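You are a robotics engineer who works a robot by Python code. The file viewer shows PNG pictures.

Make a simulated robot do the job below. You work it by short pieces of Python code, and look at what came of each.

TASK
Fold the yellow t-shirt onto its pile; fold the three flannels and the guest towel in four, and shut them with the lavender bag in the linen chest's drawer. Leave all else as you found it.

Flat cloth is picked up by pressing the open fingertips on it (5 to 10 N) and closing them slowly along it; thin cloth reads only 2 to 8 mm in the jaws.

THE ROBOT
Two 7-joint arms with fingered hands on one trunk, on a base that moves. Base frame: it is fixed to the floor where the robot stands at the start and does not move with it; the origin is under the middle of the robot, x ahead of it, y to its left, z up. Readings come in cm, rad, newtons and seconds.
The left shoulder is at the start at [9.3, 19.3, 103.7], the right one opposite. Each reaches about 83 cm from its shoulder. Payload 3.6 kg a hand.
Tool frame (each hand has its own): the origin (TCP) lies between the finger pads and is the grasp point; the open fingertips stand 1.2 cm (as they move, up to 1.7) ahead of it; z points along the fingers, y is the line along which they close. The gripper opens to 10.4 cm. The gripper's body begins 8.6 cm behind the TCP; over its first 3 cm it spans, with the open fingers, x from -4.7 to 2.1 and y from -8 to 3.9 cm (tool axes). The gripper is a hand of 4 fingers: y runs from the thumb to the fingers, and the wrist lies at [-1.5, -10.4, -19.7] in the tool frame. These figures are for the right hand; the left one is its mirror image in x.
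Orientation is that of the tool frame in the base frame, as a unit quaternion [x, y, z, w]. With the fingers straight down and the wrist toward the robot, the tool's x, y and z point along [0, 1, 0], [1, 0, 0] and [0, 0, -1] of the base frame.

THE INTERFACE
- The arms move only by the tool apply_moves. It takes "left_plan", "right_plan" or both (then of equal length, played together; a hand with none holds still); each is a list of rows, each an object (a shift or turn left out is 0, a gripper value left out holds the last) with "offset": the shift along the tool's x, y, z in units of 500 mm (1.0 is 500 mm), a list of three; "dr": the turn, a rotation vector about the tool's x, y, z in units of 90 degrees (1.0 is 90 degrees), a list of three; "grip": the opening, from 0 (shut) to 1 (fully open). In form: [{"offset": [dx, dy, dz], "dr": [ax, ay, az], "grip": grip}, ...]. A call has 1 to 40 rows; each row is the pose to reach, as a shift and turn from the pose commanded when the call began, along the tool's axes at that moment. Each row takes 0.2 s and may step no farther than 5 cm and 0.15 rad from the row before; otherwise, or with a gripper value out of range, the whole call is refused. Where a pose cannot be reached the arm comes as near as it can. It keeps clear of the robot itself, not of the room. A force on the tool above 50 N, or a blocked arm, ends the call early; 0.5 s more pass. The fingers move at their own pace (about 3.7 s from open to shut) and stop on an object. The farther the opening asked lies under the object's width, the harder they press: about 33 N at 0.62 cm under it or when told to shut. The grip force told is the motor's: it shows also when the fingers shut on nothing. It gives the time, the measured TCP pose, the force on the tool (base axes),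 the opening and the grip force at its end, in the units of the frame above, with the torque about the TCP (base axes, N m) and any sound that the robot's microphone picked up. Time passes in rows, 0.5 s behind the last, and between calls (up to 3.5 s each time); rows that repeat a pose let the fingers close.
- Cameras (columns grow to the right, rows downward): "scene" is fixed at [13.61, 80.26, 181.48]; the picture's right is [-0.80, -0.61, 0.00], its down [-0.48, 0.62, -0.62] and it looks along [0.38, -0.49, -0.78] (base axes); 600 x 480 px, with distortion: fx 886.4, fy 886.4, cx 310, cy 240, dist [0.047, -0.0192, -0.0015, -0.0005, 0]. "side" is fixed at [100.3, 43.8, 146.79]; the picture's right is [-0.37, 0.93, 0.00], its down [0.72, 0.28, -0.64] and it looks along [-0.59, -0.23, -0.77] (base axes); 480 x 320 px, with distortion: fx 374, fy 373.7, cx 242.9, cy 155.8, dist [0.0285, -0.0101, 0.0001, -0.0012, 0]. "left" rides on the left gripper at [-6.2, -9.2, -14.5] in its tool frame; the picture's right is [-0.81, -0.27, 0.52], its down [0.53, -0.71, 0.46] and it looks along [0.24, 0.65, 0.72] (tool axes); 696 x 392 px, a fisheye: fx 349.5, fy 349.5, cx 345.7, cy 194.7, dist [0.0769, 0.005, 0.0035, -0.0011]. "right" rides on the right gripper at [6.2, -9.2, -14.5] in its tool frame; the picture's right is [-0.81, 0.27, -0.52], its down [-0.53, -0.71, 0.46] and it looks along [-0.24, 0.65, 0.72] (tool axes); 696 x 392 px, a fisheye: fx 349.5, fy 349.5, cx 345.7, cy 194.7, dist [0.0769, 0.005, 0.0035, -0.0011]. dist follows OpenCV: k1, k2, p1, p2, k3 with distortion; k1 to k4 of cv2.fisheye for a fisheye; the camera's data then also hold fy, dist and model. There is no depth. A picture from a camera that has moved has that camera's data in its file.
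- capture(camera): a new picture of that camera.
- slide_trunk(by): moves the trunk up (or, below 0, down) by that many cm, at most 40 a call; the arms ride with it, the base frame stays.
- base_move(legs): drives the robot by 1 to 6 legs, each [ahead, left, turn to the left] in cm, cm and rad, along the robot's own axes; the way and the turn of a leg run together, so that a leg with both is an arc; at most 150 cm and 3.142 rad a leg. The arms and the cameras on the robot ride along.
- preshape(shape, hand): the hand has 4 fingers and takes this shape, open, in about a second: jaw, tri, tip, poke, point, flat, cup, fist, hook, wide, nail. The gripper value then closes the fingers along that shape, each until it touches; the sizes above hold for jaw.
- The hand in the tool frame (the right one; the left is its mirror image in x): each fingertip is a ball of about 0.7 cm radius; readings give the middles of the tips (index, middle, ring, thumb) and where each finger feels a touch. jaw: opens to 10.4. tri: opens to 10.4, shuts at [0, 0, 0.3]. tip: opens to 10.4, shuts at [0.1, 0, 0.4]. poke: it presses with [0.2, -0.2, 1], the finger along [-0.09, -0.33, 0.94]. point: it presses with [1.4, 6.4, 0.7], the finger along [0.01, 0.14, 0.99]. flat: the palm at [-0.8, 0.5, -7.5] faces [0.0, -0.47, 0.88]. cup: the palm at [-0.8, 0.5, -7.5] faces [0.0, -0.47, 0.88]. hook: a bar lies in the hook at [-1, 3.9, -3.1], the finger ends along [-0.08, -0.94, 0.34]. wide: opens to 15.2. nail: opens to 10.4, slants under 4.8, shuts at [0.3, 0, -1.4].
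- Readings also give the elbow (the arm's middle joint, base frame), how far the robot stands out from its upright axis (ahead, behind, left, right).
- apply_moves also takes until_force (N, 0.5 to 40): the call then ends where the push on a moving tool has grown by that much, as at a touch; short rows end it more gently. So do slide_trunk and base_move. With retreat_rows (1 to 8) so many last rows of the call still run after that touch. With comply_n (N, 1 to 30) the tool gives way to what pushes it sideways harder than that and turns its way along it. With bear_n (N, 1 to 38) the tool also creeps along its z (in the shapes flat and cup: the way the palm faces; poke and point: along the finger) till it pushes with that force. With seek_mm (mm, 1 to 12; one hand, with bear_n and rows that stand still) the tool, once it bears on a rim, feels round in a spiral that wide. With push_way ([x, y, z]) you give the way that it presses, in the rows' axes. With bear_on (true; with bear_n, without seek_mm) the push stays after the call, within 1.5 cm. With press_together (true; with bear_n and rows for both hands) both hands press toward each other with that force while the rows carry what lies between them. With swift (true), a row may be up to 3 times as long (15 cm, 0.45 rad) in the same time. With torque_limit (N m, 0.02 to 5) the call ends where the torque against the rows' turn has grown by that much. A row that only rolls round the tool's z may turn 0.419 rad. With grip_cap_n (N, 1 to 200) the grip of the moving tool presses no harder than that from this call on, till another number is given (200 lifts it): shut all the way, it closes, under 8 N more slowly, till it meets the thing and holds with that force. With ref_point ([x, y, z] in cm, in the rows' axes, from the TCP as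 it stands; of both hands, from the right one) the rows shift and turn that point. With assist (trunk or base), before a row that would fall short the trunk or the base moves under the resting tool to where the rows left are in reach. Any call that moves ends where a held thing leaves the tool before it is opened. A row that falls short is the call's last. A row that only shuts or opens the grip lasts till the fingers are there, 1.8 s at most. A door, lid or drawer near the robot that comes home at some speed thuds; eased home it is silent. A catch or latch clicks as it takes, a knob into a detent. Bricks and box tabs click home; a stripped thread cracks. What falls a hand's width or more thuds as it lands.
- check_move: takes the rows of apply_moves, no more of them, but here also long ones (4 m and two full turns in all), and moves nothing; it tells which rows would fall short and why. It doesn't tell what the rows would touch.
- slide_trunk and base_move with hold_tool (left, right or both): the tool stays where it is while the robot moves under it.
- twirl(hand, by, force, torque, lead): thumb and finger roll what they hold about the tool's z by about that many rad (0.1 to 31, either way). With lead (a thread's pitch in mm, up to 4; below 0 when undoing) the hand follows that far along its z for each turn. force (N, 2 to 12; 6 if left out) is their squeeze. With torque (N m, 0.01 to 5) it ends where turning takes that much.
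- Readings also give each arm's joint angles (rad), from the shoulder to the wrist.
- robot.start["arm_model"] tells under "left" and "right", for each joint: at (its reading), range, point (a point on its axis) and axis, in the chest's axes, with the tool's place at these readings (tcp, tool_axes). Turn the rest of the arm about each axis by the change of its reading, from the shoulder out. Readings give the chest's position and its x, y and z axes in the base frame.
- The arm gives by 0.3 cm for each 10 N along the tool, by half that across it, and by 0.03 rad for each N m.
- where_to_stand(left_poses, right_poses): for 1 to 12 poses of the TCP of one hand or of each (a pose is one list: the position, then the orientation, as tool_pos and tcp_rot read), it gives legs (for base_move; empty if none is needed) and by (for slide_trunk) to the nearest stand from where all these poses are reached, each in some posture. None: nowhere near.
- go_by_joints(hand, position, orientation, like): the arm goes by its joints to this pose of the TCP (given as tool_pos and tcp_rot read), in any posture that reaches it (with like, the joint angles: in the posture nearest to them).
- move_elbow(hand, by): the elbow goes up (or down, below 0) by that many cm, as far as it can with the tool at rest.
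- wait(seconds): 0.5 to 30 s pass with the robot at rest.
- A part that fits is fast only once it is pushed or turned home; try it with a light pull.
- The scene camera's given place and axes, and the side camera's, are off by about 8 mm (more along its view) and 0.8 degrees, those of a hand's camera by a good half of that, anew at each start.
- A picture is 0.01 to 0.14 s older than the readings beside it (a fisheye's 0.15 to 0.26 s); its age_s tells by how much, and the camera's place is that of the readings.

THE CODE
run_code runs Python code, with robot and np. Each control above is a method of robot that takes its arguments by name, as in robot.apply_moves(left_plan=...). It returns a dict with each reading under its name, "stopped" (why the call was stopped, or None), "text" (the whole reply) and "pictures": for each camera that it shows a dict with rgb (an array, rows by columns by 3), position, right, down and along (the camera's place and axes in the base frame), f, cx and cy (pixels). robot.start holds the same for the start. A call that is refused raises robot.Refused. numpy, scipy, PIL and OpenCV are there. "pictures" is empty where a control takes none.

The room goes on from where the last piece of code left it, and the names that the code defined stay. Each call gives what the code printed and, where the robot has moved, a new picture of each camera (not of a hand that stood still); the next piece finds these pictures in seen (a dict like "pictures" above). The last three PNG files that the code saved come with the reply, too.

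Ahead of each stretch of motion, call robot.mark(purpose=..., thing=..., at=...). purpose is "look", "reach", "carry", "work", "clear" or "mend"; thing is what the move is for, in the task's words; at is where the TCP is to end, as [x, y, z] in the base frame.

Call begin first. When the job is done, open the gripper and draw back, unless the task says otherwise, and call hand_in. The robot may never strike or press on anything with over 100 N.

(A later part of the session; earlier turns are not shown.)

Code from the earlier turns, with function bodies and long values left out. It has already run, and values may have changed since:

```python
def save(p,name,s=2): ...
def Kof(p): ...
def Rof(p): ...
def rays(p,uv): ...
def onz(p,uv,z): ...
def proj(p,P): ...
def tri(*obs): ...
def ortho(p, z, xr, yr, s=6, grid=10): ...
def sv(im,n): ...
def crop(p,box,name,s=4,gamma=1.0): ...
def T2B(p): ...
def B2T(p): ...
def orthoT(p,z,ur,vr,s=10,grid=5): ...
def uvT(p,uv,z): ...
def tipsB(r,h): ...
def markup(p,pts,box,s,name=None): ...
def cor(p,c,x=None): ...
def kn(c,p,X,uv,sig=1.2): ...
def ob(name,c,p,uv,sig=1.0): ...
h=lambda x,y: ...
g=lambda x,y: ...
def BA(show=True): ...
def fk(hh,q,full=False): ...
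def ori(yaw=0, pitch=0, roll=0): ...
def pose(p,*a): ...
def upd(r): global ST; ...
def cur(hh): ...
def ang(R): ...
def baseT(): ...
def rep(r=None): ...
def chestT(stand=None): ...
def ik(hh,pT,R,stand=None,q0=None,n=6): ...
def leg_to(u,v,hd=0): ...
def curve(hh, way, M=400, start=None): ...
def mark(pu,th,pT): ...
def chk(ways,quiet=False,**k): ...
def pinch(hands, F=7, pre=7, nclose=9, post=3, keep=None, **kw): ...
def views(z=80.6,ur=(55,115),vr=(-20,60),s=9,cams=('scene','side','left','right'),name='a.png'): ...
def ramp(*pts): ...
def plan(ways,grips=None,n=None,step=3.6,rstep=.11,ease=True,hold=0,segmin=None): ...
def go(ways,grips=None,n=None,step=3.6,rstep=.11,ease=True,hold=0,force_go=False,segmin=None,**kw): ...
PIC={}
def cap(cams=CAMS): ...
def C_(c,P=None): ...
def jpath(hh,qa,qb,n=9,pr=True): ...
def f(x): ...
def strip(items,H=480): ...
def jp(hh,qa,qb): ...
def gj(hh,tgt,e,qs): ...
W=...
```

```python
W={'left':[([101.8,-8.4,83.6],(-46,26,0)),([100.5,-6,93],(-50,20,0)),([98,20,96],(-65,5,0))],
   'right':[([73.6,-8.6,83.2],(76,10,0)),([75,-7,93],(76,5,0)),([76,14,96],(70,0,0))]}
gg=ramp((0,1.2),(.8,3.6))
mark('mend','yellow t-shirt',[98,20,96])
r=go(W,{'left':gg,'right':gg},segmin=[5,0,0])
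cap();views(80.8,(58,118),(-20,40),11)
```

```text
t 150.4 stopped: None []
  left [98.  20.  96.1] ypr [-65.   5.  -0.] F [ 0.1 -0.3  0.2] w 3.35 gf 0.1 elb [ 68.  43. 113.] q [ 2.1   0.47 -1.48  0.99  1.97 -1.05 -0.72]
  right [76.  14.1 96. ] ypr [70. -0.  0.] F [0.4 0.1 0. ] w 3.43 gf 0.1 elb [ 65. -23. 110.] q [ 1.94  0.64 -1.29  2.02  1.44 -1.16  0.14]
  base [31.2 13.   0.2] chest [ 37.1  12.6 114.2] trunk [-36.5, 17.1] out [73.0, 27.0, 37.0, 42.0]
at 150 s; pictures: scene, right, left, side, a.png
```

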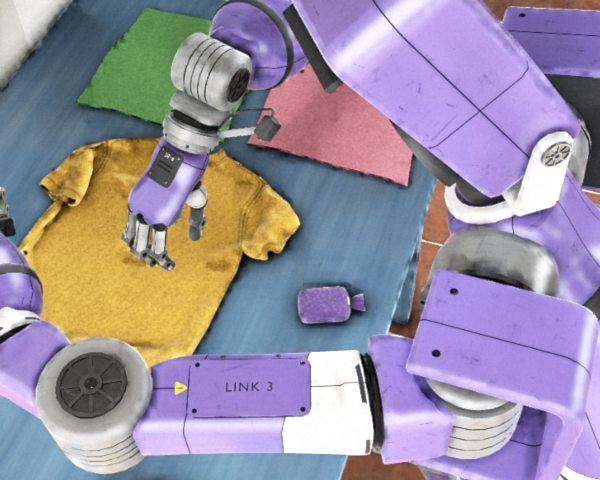

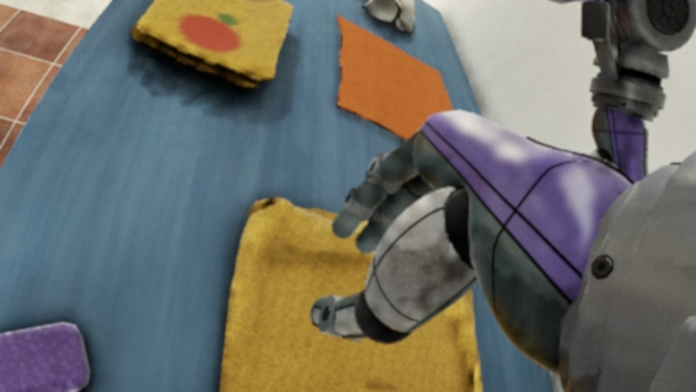

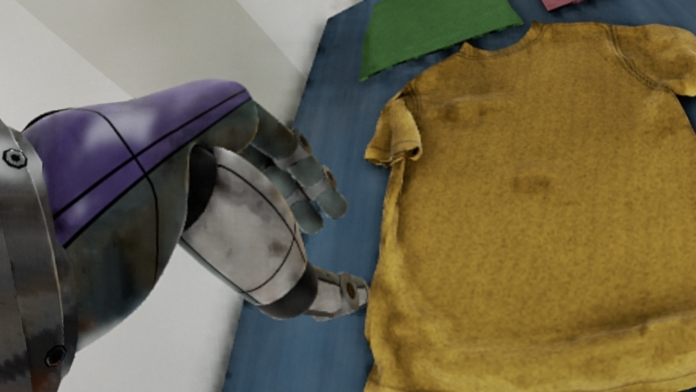

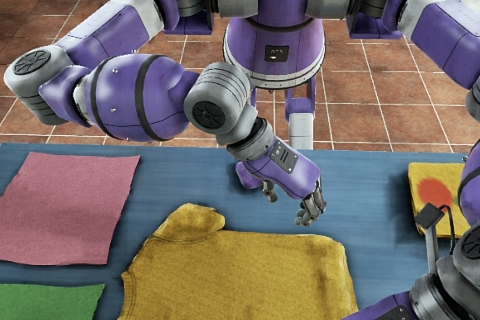

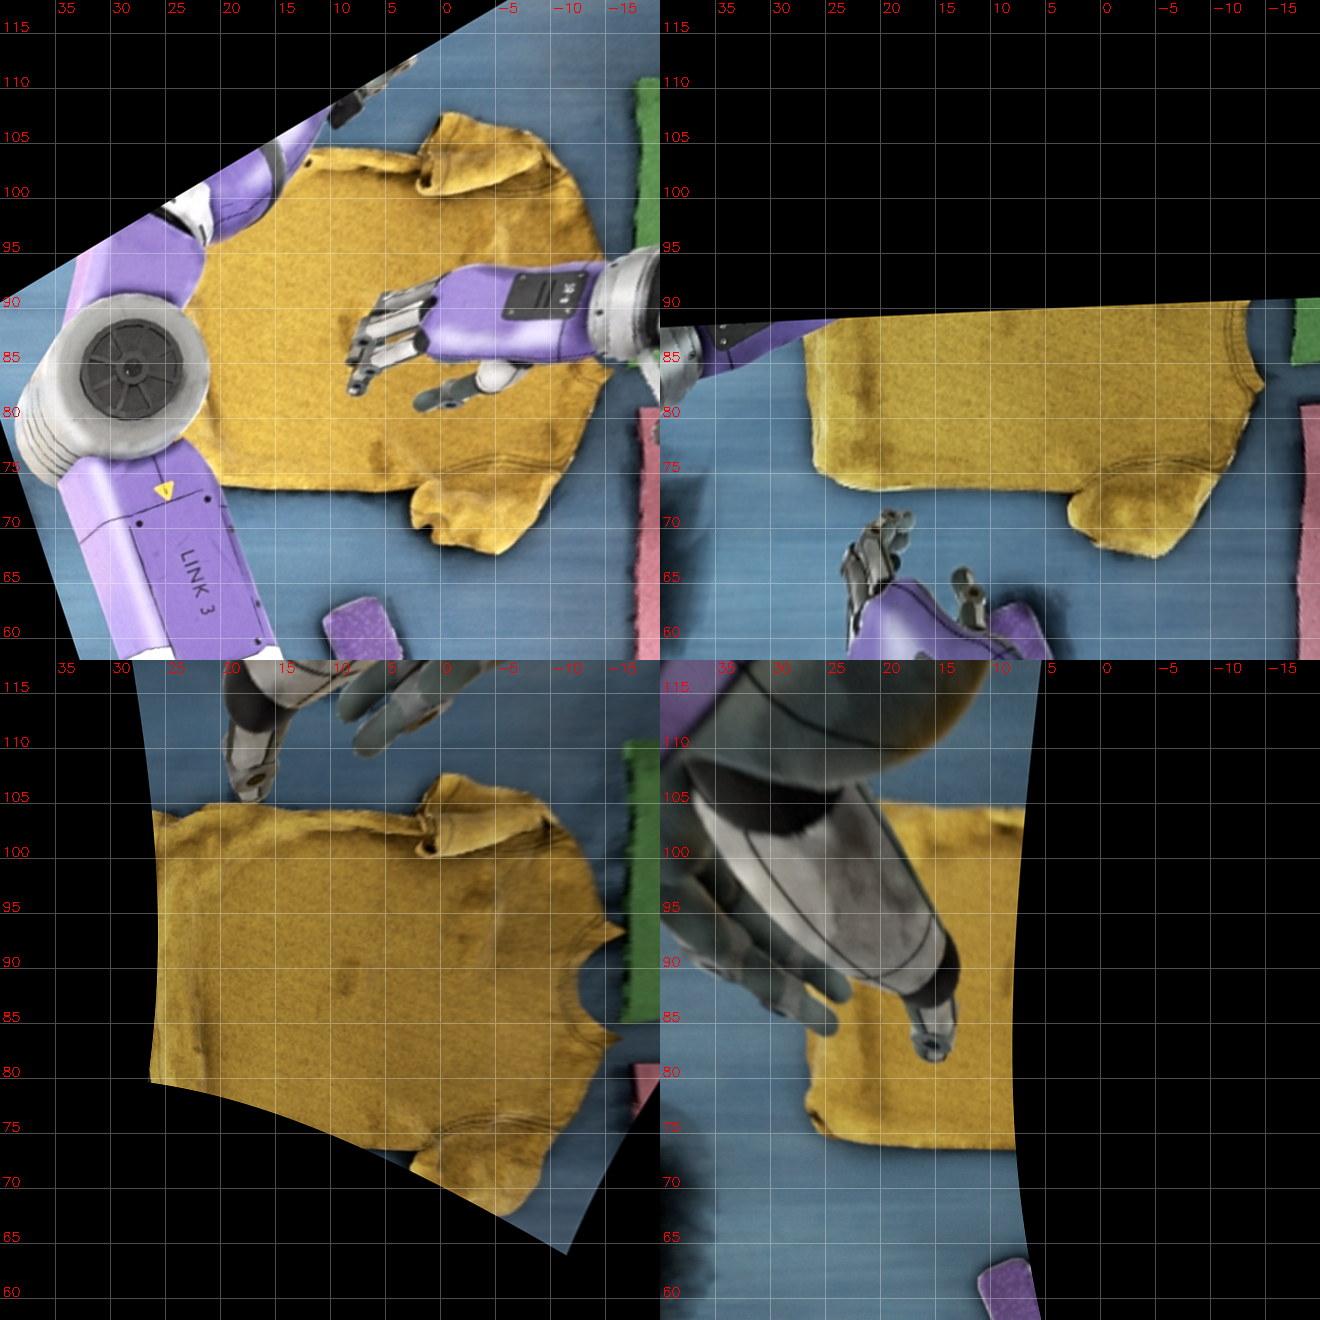

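```python
W={'left':[([102.6,24.5,87.5],(0,2,0))],'right':[([75,24,87.5],(20,0,0))]}
mark('mend','yellow t-shirt',[102.6,24.5,87.5])
r=go(W,rstep=.125)
cap();views(81.3,(65,112),(10,40),14)
sv(strip([(PIC['left'],(220,130,560,392)),(PIC['right'],(136,130,476,392))],560),'b.png')
```

```text
t 153.2 stopped: None []
  left [102.7  24.4  87.5] ypr [-0.  2. -0.] F [ 0.2 -0.2  0. ] w 3.35 gf 0.0 elb [ 68.  42. 114.] q [ 2.15  0.42 -1.89  1.16  1.16 -0.85  1.  ]
  right [75.1 23.9 87.5] ypr [20.  0.  0.] F [0.4 0.1 0.1] w 3.43 gf 0.0 elb [ 69. -10. 104.] q [ 1.82  0.19 -1.5   1.99  0.67 -1.58  1.39]
  base [31.2 13.   0.2] chest [ 37.   12.6 114.2] trunk [-36.5, 17.1] out [78.0, 27.0, 37.0, 28.0]
at 153 s; pictures: scene, right, left, side, a.png, b.png
```

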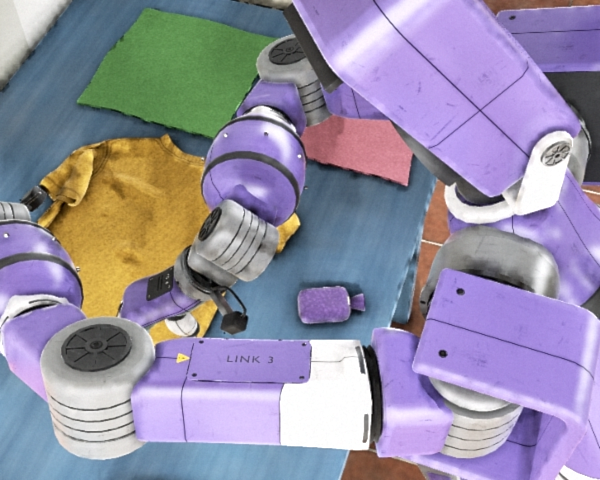

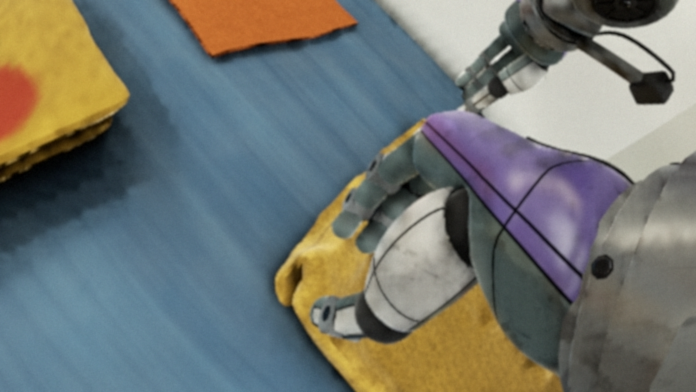

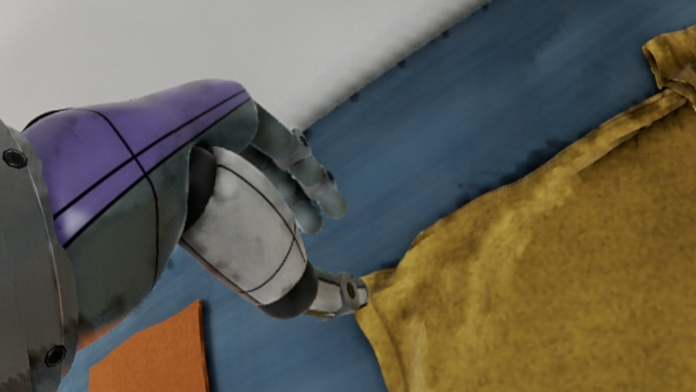

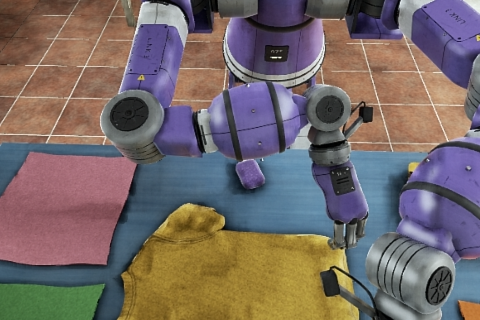

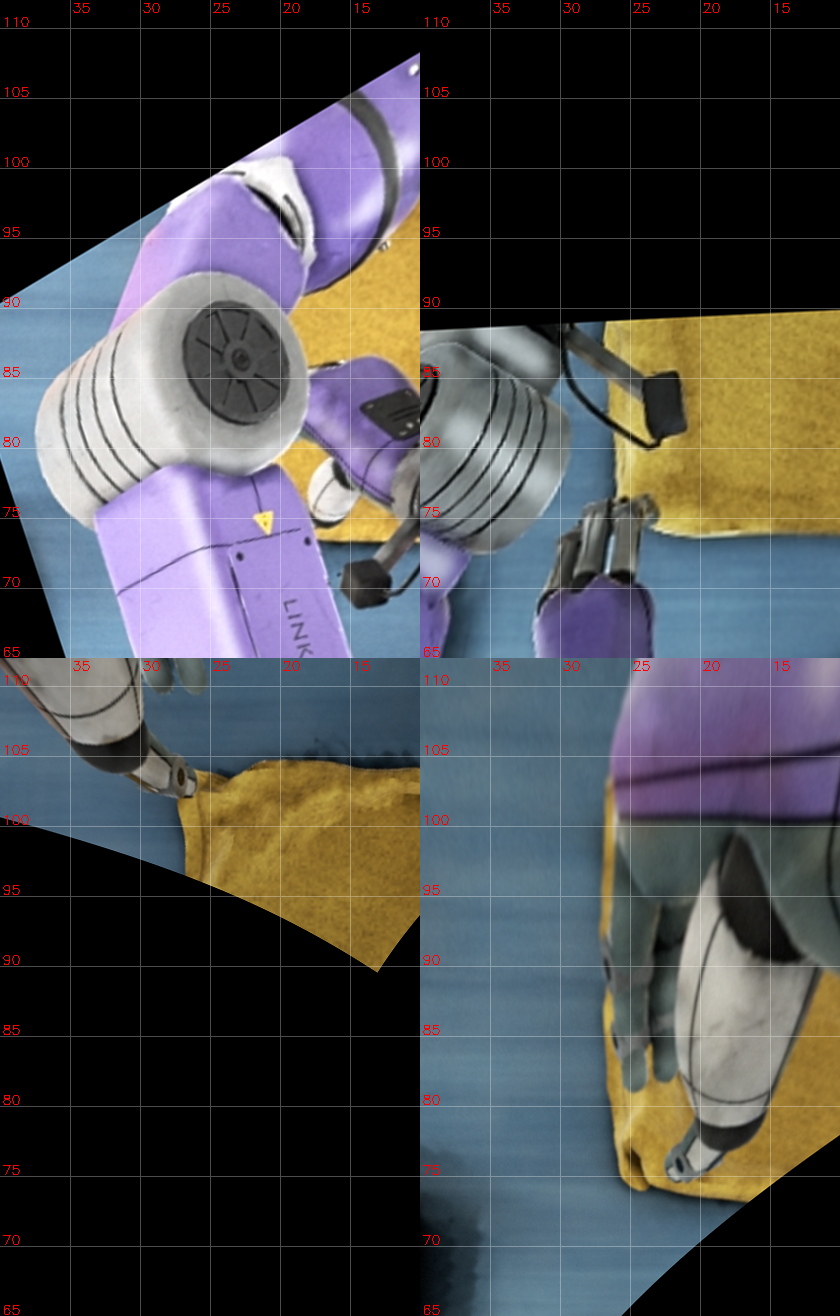

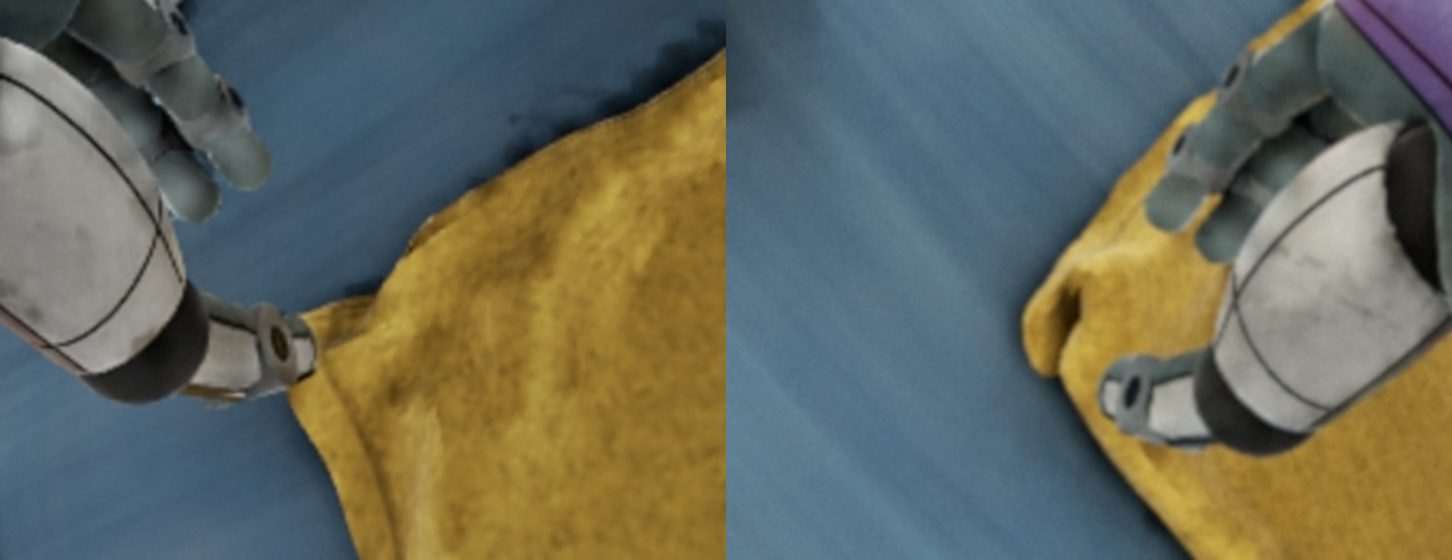

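```python
W={'left':[([102.7,25.2,82.6],(0,0,0))],'right':[([75,24.6,82.6],(3,3,0))]}
r=go(W,{'left':3.7,'right':3.7},n=4,ease=False)
r=pinch(['left','right'],F=7,pre=7,nclose=9,post=2,keep={'left':-.6,'right':.6},grip_cap_n=20)
cap()
sv(strip([(PIC['left'],(220,130,560,392)),(PIC['right'],(136,130,476,392))],560),'b.png')
```

```text
t 154.3 stopped: None []
  left [102.6  25.2  82.6] ypr [-0. -0. -0.] F [ 0.1 -0.1 -0.1] w 3.51 gf 0.1 elb [ 69.  41. 111.] q [ 2.06  0.39 -1.88  1.05  1.17 -0.8   0.94]
  right [75.  24.6 82.6] ypr [ 3.  3. -0.] F [0.1 0.2 0.3] w 3.51 gf 0.0 elb [ 68.  -6. 101.] q [ 1.7   0.08 -1.59  1.89  0.47 -1.74  1.65]
  base [31.2 13.   0.2] chest [ 37.1  12.6 114.2] trunk [-36.5, 17.1] out [78.0, 27.0, 36.0, 26.0]
t 158.4 stopped: None [('left_touch', [[-0.84, 1.27, 1.22], None, None, None])]
  left [101.8  25.2  81.2] ypr [-0.  0. -0.] F [2.1 1.5 7.8] w 0.73 gf 20.2 elb [ 68.  42. 110.] q [ 2.03  0.4  -1.88  1.09  1.1  -0.78  1.  ]
  right [76.  24.7 81.2] ypr [ 3.  3. -0.] F [ 0.4 -0.4  8.2] w 0.62 gf 19.9 elb [ 67.  -6. 100.] q [ 1.68  0.08 -1.6   1.84  0.44 -1.7   1.64]
  base [31.2 13.   0.2] chest [ 36.9  12.6 114.2] trunk [-36.5, 17.1] out [76.0, 27.0, 36.0, 26.0]
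at 159 s; pictures: scene, right, left, side, b.png
```

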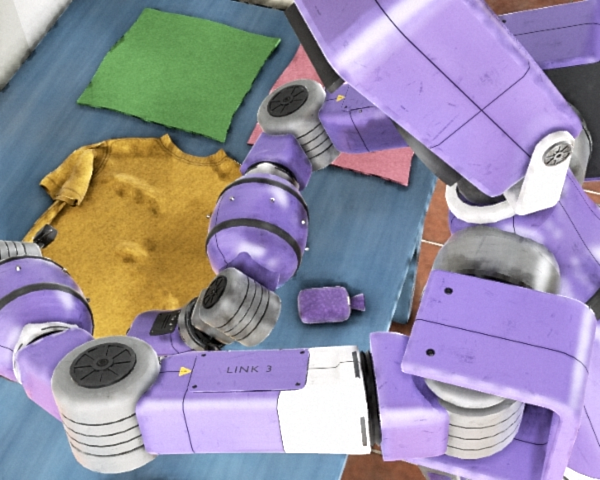

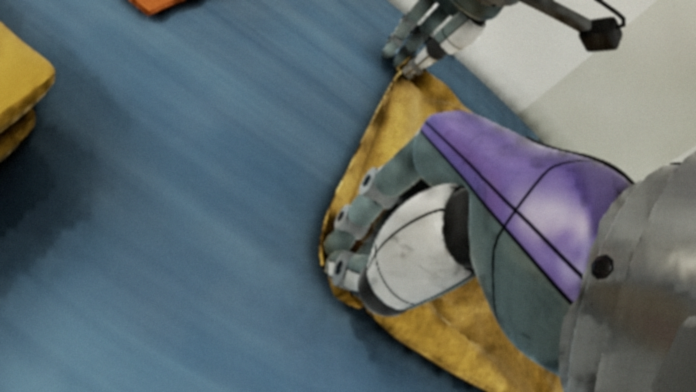

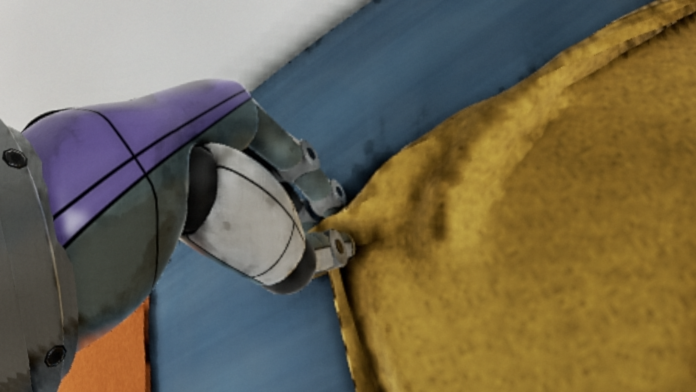

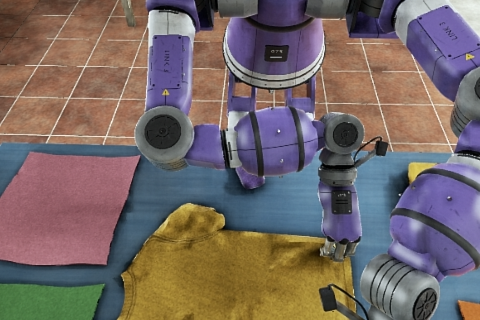

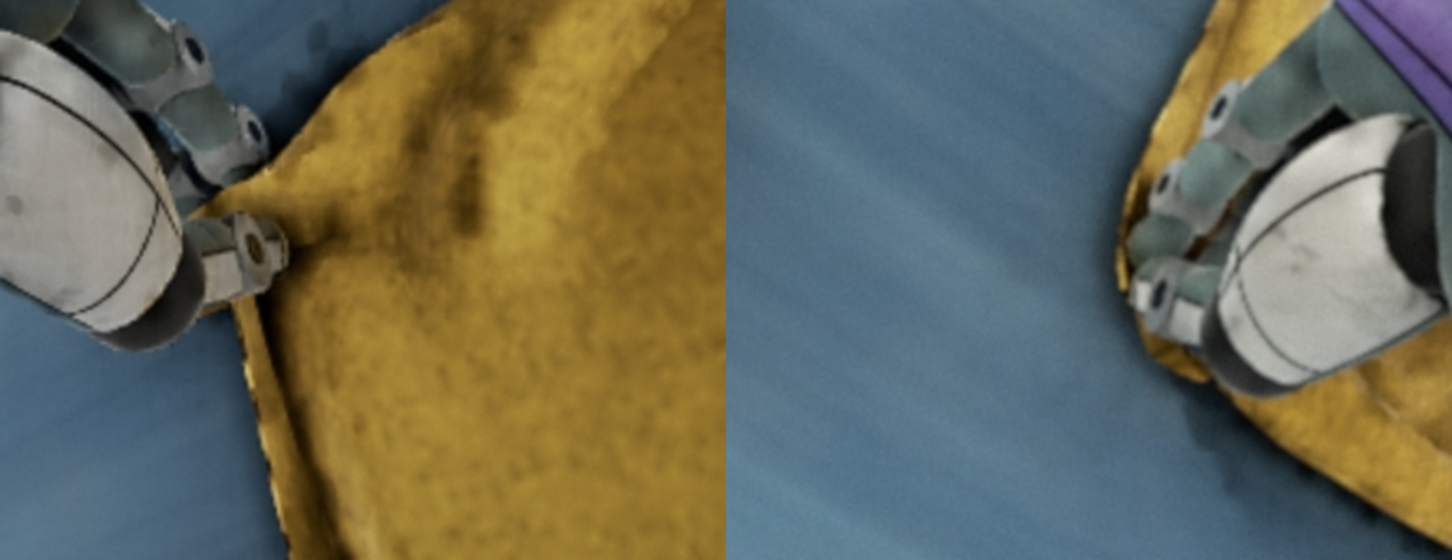

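```python
W={'left':[([102.0,26,86],(0,0,0)),([102.2,27,93],(0,0,0))],'right':[([75.6,25.7,86],(3,0,0)),([75.2,27,93],(3,-3,0))]}
r=go(W,step=3)
cap()
```

```text
t 160.5 stopped: None []
  left [102.2  27.   92.9] ypr [-0. -1.  0.] F [-1.1 -0.4 -0.2] w 0.7 gf 20.5 elb [ 68.  44. 116.] q [ 2.23  0.48 -1.82  1.16  1.29 -0.97  0.83]
  right [75.2 26.9 93. ] ypr [ 3. -4.  0.] F [ 1.4  0.  -0.3] w 0.36 gf 20.2 elb [ 70.  -4. 109.] q [ 1.97 -0.   -1.45  1.81  0.87 -1.79  1.63]
  base [31.2 13.   0.2] chest [ 37.1  12.6 114.2] trunk [-36.5, 17.1] out [76.0, 27.0, 38.0, 26.0]
at 161 s; pictures: scene, right, left, side
```

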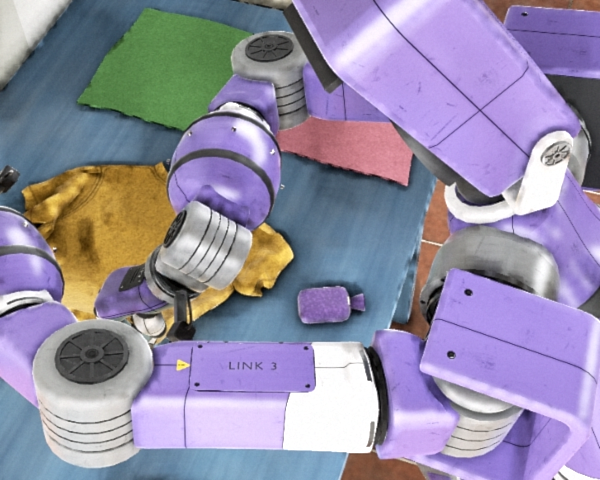

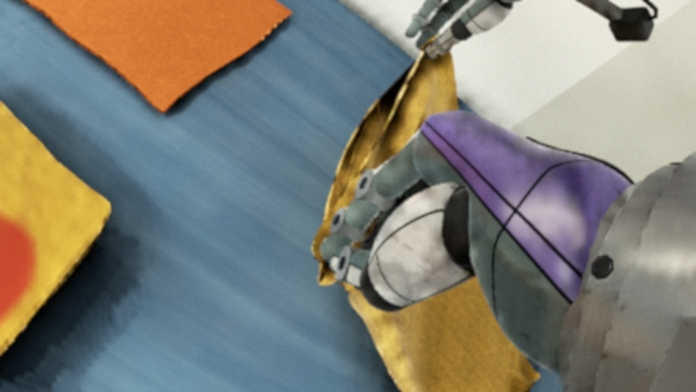

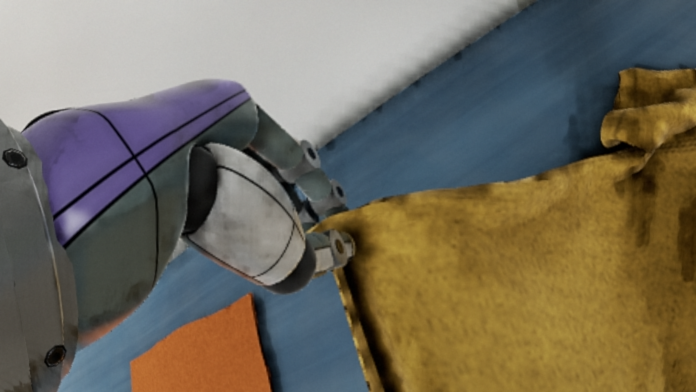

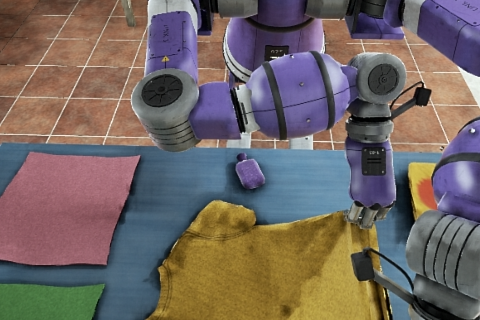

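```python
W={'left':[([102,31,91.5],(0,0,0)),([101.8,33.5,87.5],(0,0,0)),([101.8,34,82.2],(0,0,0))],'right':[([75,31,91.5],(5,-2,0)),([74.8,33.5,87.5],(7,0,0)),([74.8,34,82.2],(8,0,0))]}
r=go(W,step=2.6)
cap();views(80.8,(58,118),(-15,45),11)
```

```text
t 163.1 stopped: None []
  left [101.8  33.9  82.1] ypr [-0.  0.  0.] F [-0.8 -0.1  0. ] w 0.7 gf 19.8 elb [ 66.  47. 110.] q [ 2.04  0.58 -1.86  1.12  1.18 -0.73  0.8 ]
  right [74.8 34.1 82.3] ypr [ 8. -0.  0.] F [1.5 0.2 0.3] w 0.36 gf 20.6 elb [ 67.   2. 103.] q [ 1.76 -0.19 -1.63  1.54  0.59 -1.59  1.6 ]
  base [31.2 13.   0.2] chest [ 37.   12.6 114.3] trunk [-36.5, 17.1] out [76.0, 27.0, 41.0, 26.0]
at 163 s; pictures: scene, right, left, side, a.png
```

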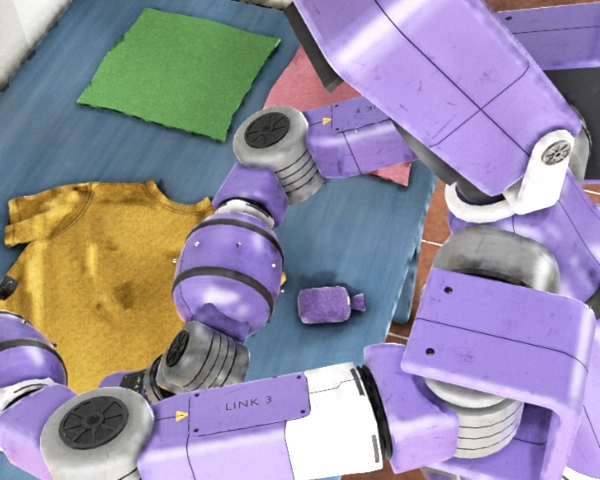

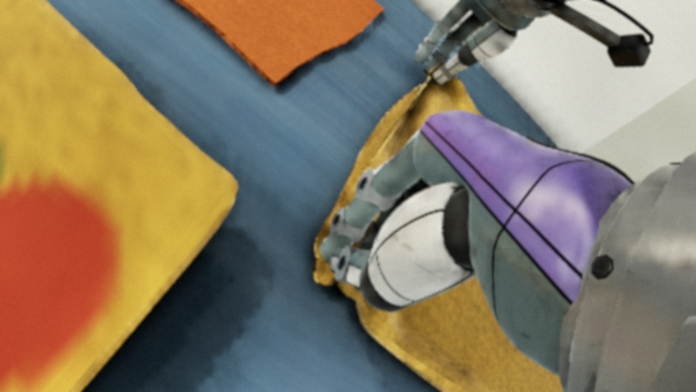

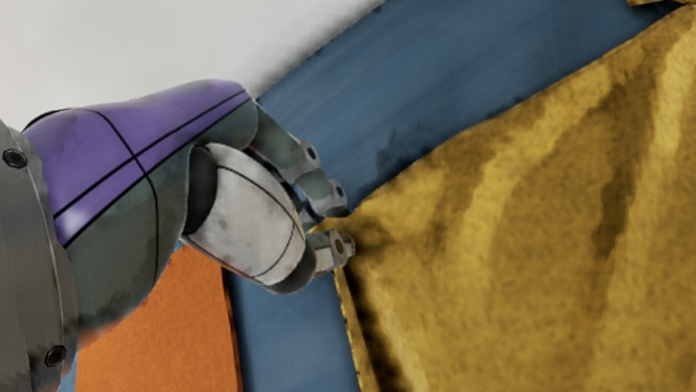

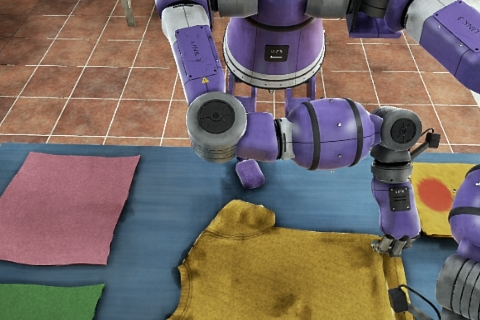

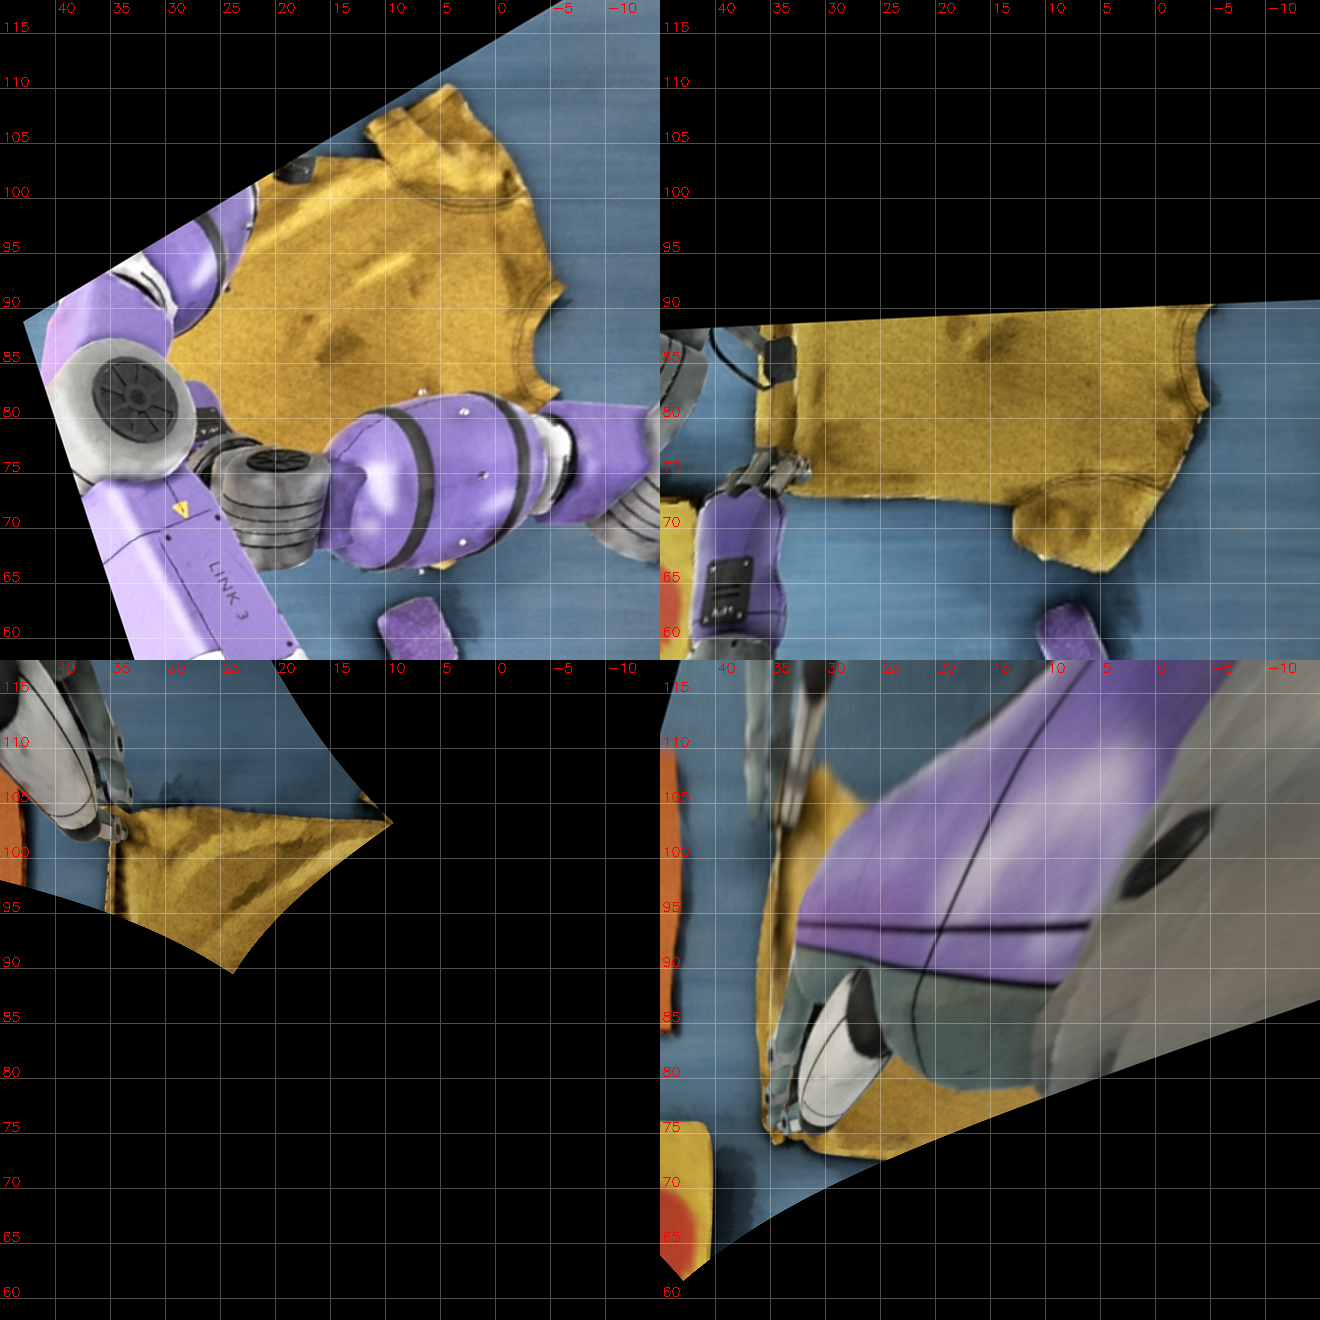

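```python
W={'right':[([74,34.2,82.2],(8,0,0)),([73,33,86],(8,0,0)),([86,14,92],(3,0,0)),([105,6,88],(0,2,0)),([107.2,5.6,84.6],(0,2,0))]}
mark('reach','yellow t-shirt',[107.2,5.6,84.6])
r=go(W,{'right':ramp((0,1.0),(.9,3.6))},segmin=[5,0,0,0,0])
cap();views(81,(62,118),(-12,45),11)
```

```text
t 168.7 stopped: None []
  left [101.9  33.9  82.1] ypr [-0.  0.  0.] F [0.2 0.  0. ] w 0.34 gf 20.1 elb [ 66.  47. 110.] q [ 2.04  0.59 -1.86  1.13  1.18 -0.74  0.8 ]
  right [107.3   5.6  84.5] ypr [0. 2. 0.] F [0.  0.1 0.2] w 3.59 gf 0.1 elb [ 70.  -7. 107.] q [ 1.89  0.1  -1.38  0.6   0.93 -0.9   0.63]
  base [31.2 13.   0.2] chest [ 37.1  12.6 114.1] trunk [-36.5, 17.1] out [82.0, 27.0, 41.0, 27.0]
at 169 s; pictures: scene, right, left, side, a.png
```

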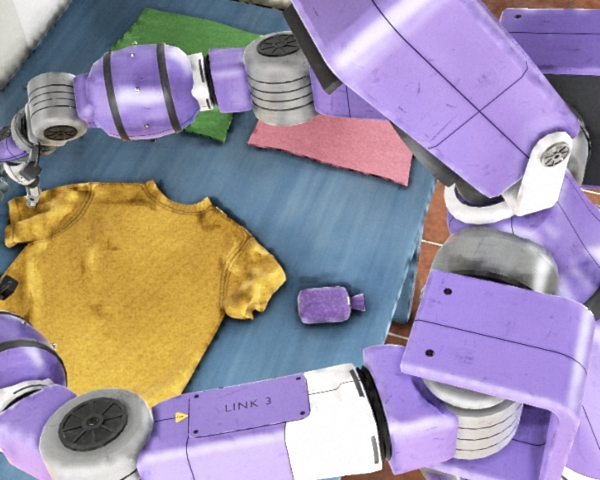

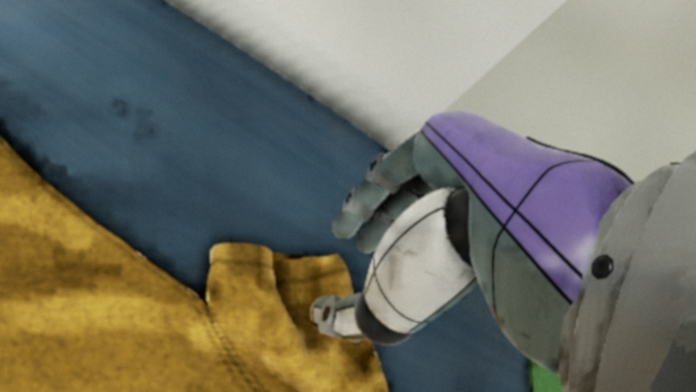

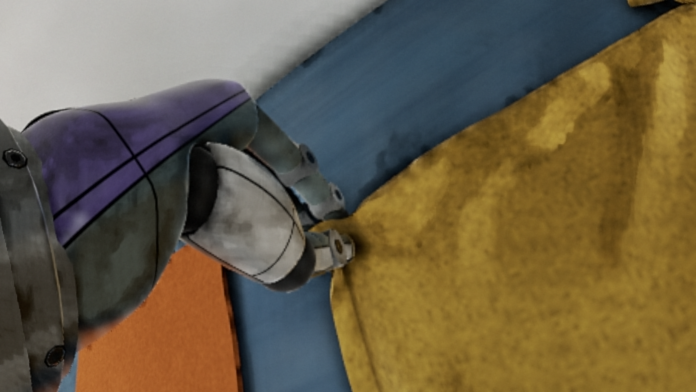

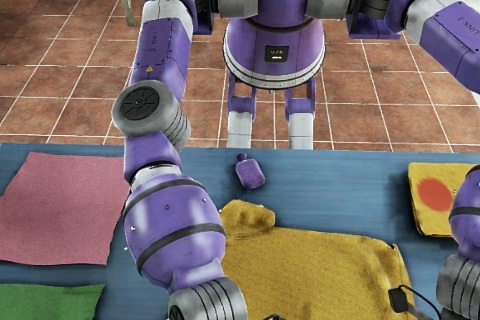

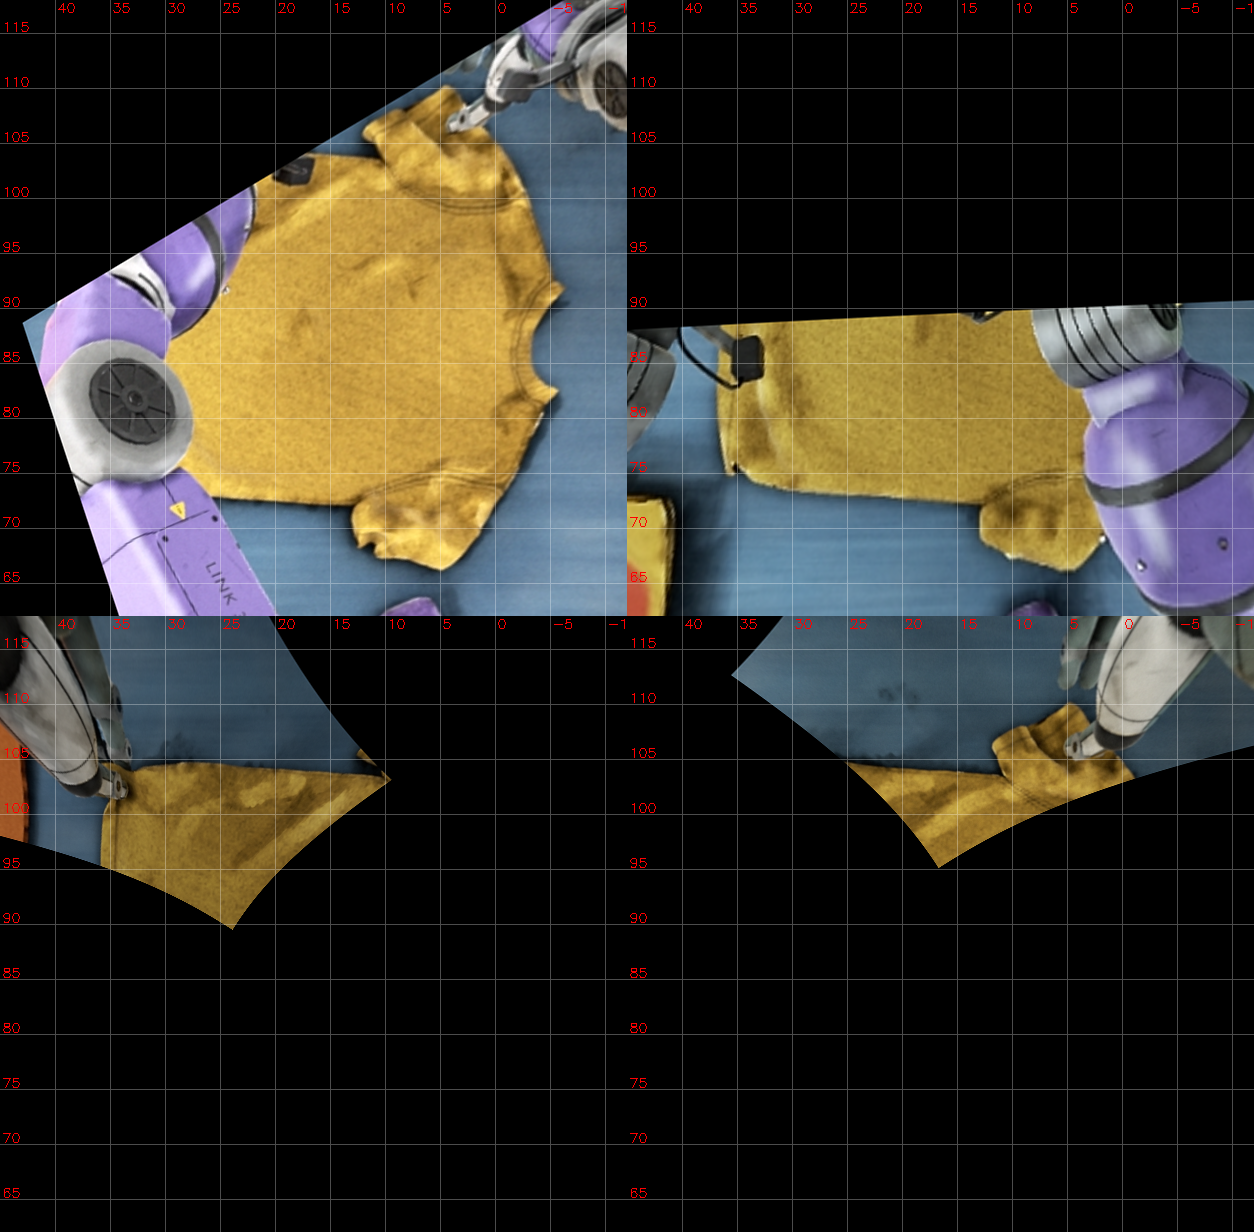

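```python
mark('work','yellow t-shirt',[106.8,5.2,81.2])
r=go({'right':[([107.5,5.2,82.3],(0,2,0))]},n=2,ease=False)
r=pinch(['right'],F=8,pre=6,nclose=9,post=2,keep={'right':-.6},grip_cap_n=16)
cap()
sv(strip([(PIC['scene'],(0,130,160,290)),(PIC['right'],(136,130,476,392))],560),'b.png')
```

```text
t 169.4 stopped: None []
  left [101.9  34.   82.1] ypr [-0.  0.  0.] F [ 0.2 -0.1  0. ] w 0.34 gf 20.4 elb [ 66.  47. 110.] q [ 2.04  0.59 -1.86  1.13  1.18 -0.74  0.8 ]
  right [107.5   5.2  82.3] ypr [0. 2. 0.] F [0.4 0.2 0.1] w 3.59 gf 0.2 elb [ 69.  -6. 106.] q [ 1.86  0.07 -1.37  0.51  0.93 -0.84  0.58]
  base [31.2 13.   0.2] chest [ 37.1  12.6 114.1] trunk [-36.5, 17.1] out [82.0, 27.0, 41.0, 26.0]
t 173.2 stopped: None [('right_touch', [[0.99, 1.1, 1.16], None, None, None])]
  left [101.8  33.9  82.2] ypr [-0.  0.  0.] F [ 0.2 -0.1  0.1] w 0.34 gf 19.3 elb [ 66.  47. 110.] q [ 2.04  0.59 -1.86  1.13  1.18 -0.74  0.8 ]
  right [106.8   5.2  81.2] ypr [-0.  3.  0.] F [ 2.9 -0.9  8.4] w 0.75 gf 15.8 elb [ 69.  -7. 105.] q [ 1.83  0.11 -1.38  0.6   0.87 -0.85  0.68]
  base [31.2 13.   0.2] chest [ 37.   12.6 114.1] trunk [-36.5, 17.1] out [81.0, 27.0, 41.0, 27.0]
at 173 s; pictures: scene, right, side, b.png
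```

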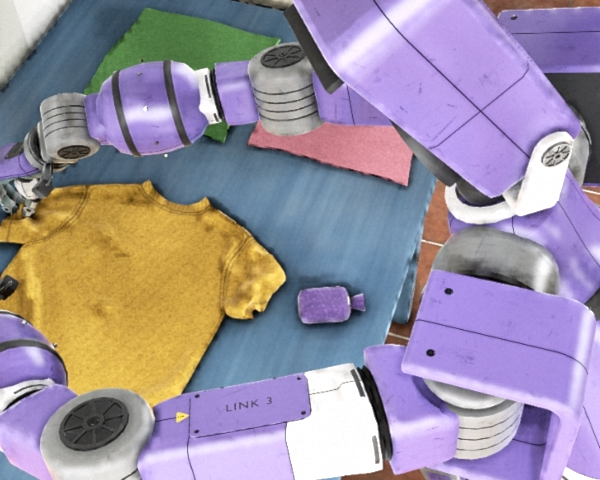

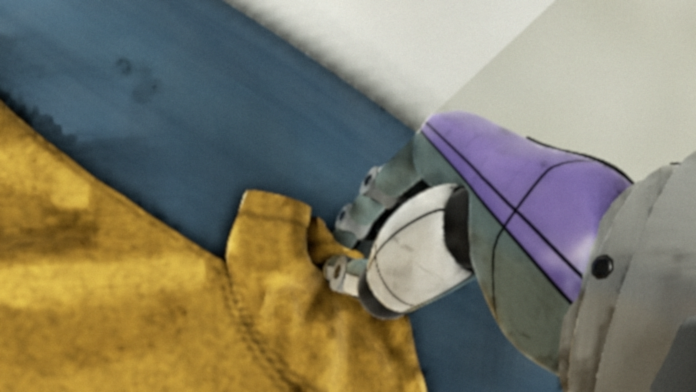

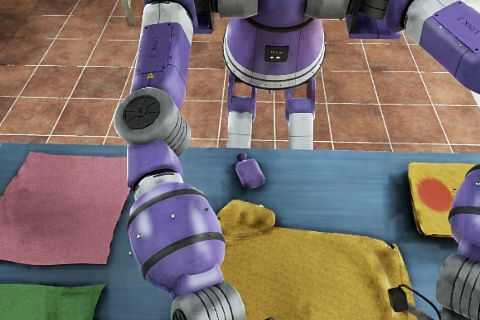

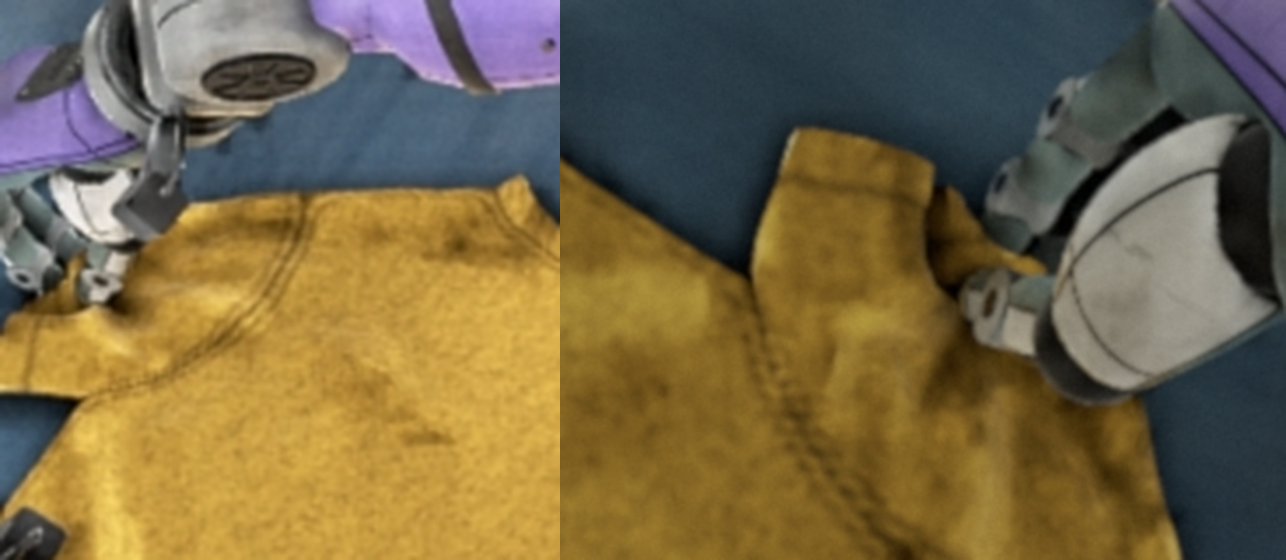

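```python
W={'left':[([100.6,34,84.6],(0,5,0)),([97.3,34,86.2],(0,17,0)),([94.2,34,84.8],(0,28,0)),([92.8,34,82.8],(0,35,0))],
   'right':[([103.5,5.2,87],(0,5,0)),([96,5.2,90.5],(0,15,0)),([89,5.2,87.5],(0,25,0)),([85.4,5.2,83.2],(0,32,0))]}
mark('work','yellow t-shirt',[85.4,5.2,83.2])
r=go(W,step=2.5)
cap();views(81,(62,110),(-12,45),11)
```

```text
t 176.4 stopped: None []
  left [92.8 34.  82.8] ypr [ 0. 35. -0.] F [ 0.5 -0.2 -0.1] w 0.34 gf 20.0 elb [ 57.  56. 105.] q [ 1.74  0.98 -1.77  1.89 -0.27 -0.94  1.85]
  right [85.1  5.1 83.2] ypr [ 0. 31. -0.] F [0.5 0.2 0. ] w 0.65 gf 16.7 elb [ 61. -24.  99.] q [ 1.54  0.7  -1.61  2.12 -0.22 -1.43  1.63]
  base [31.2 13.   0.2] chest [ 37.1  12.6 114.2] trunk [-36.5, 17.1] out [64.0, 27.0, 50.0, 43.0]
at 176 s; pictures: scene, right, left, side, a.png
```

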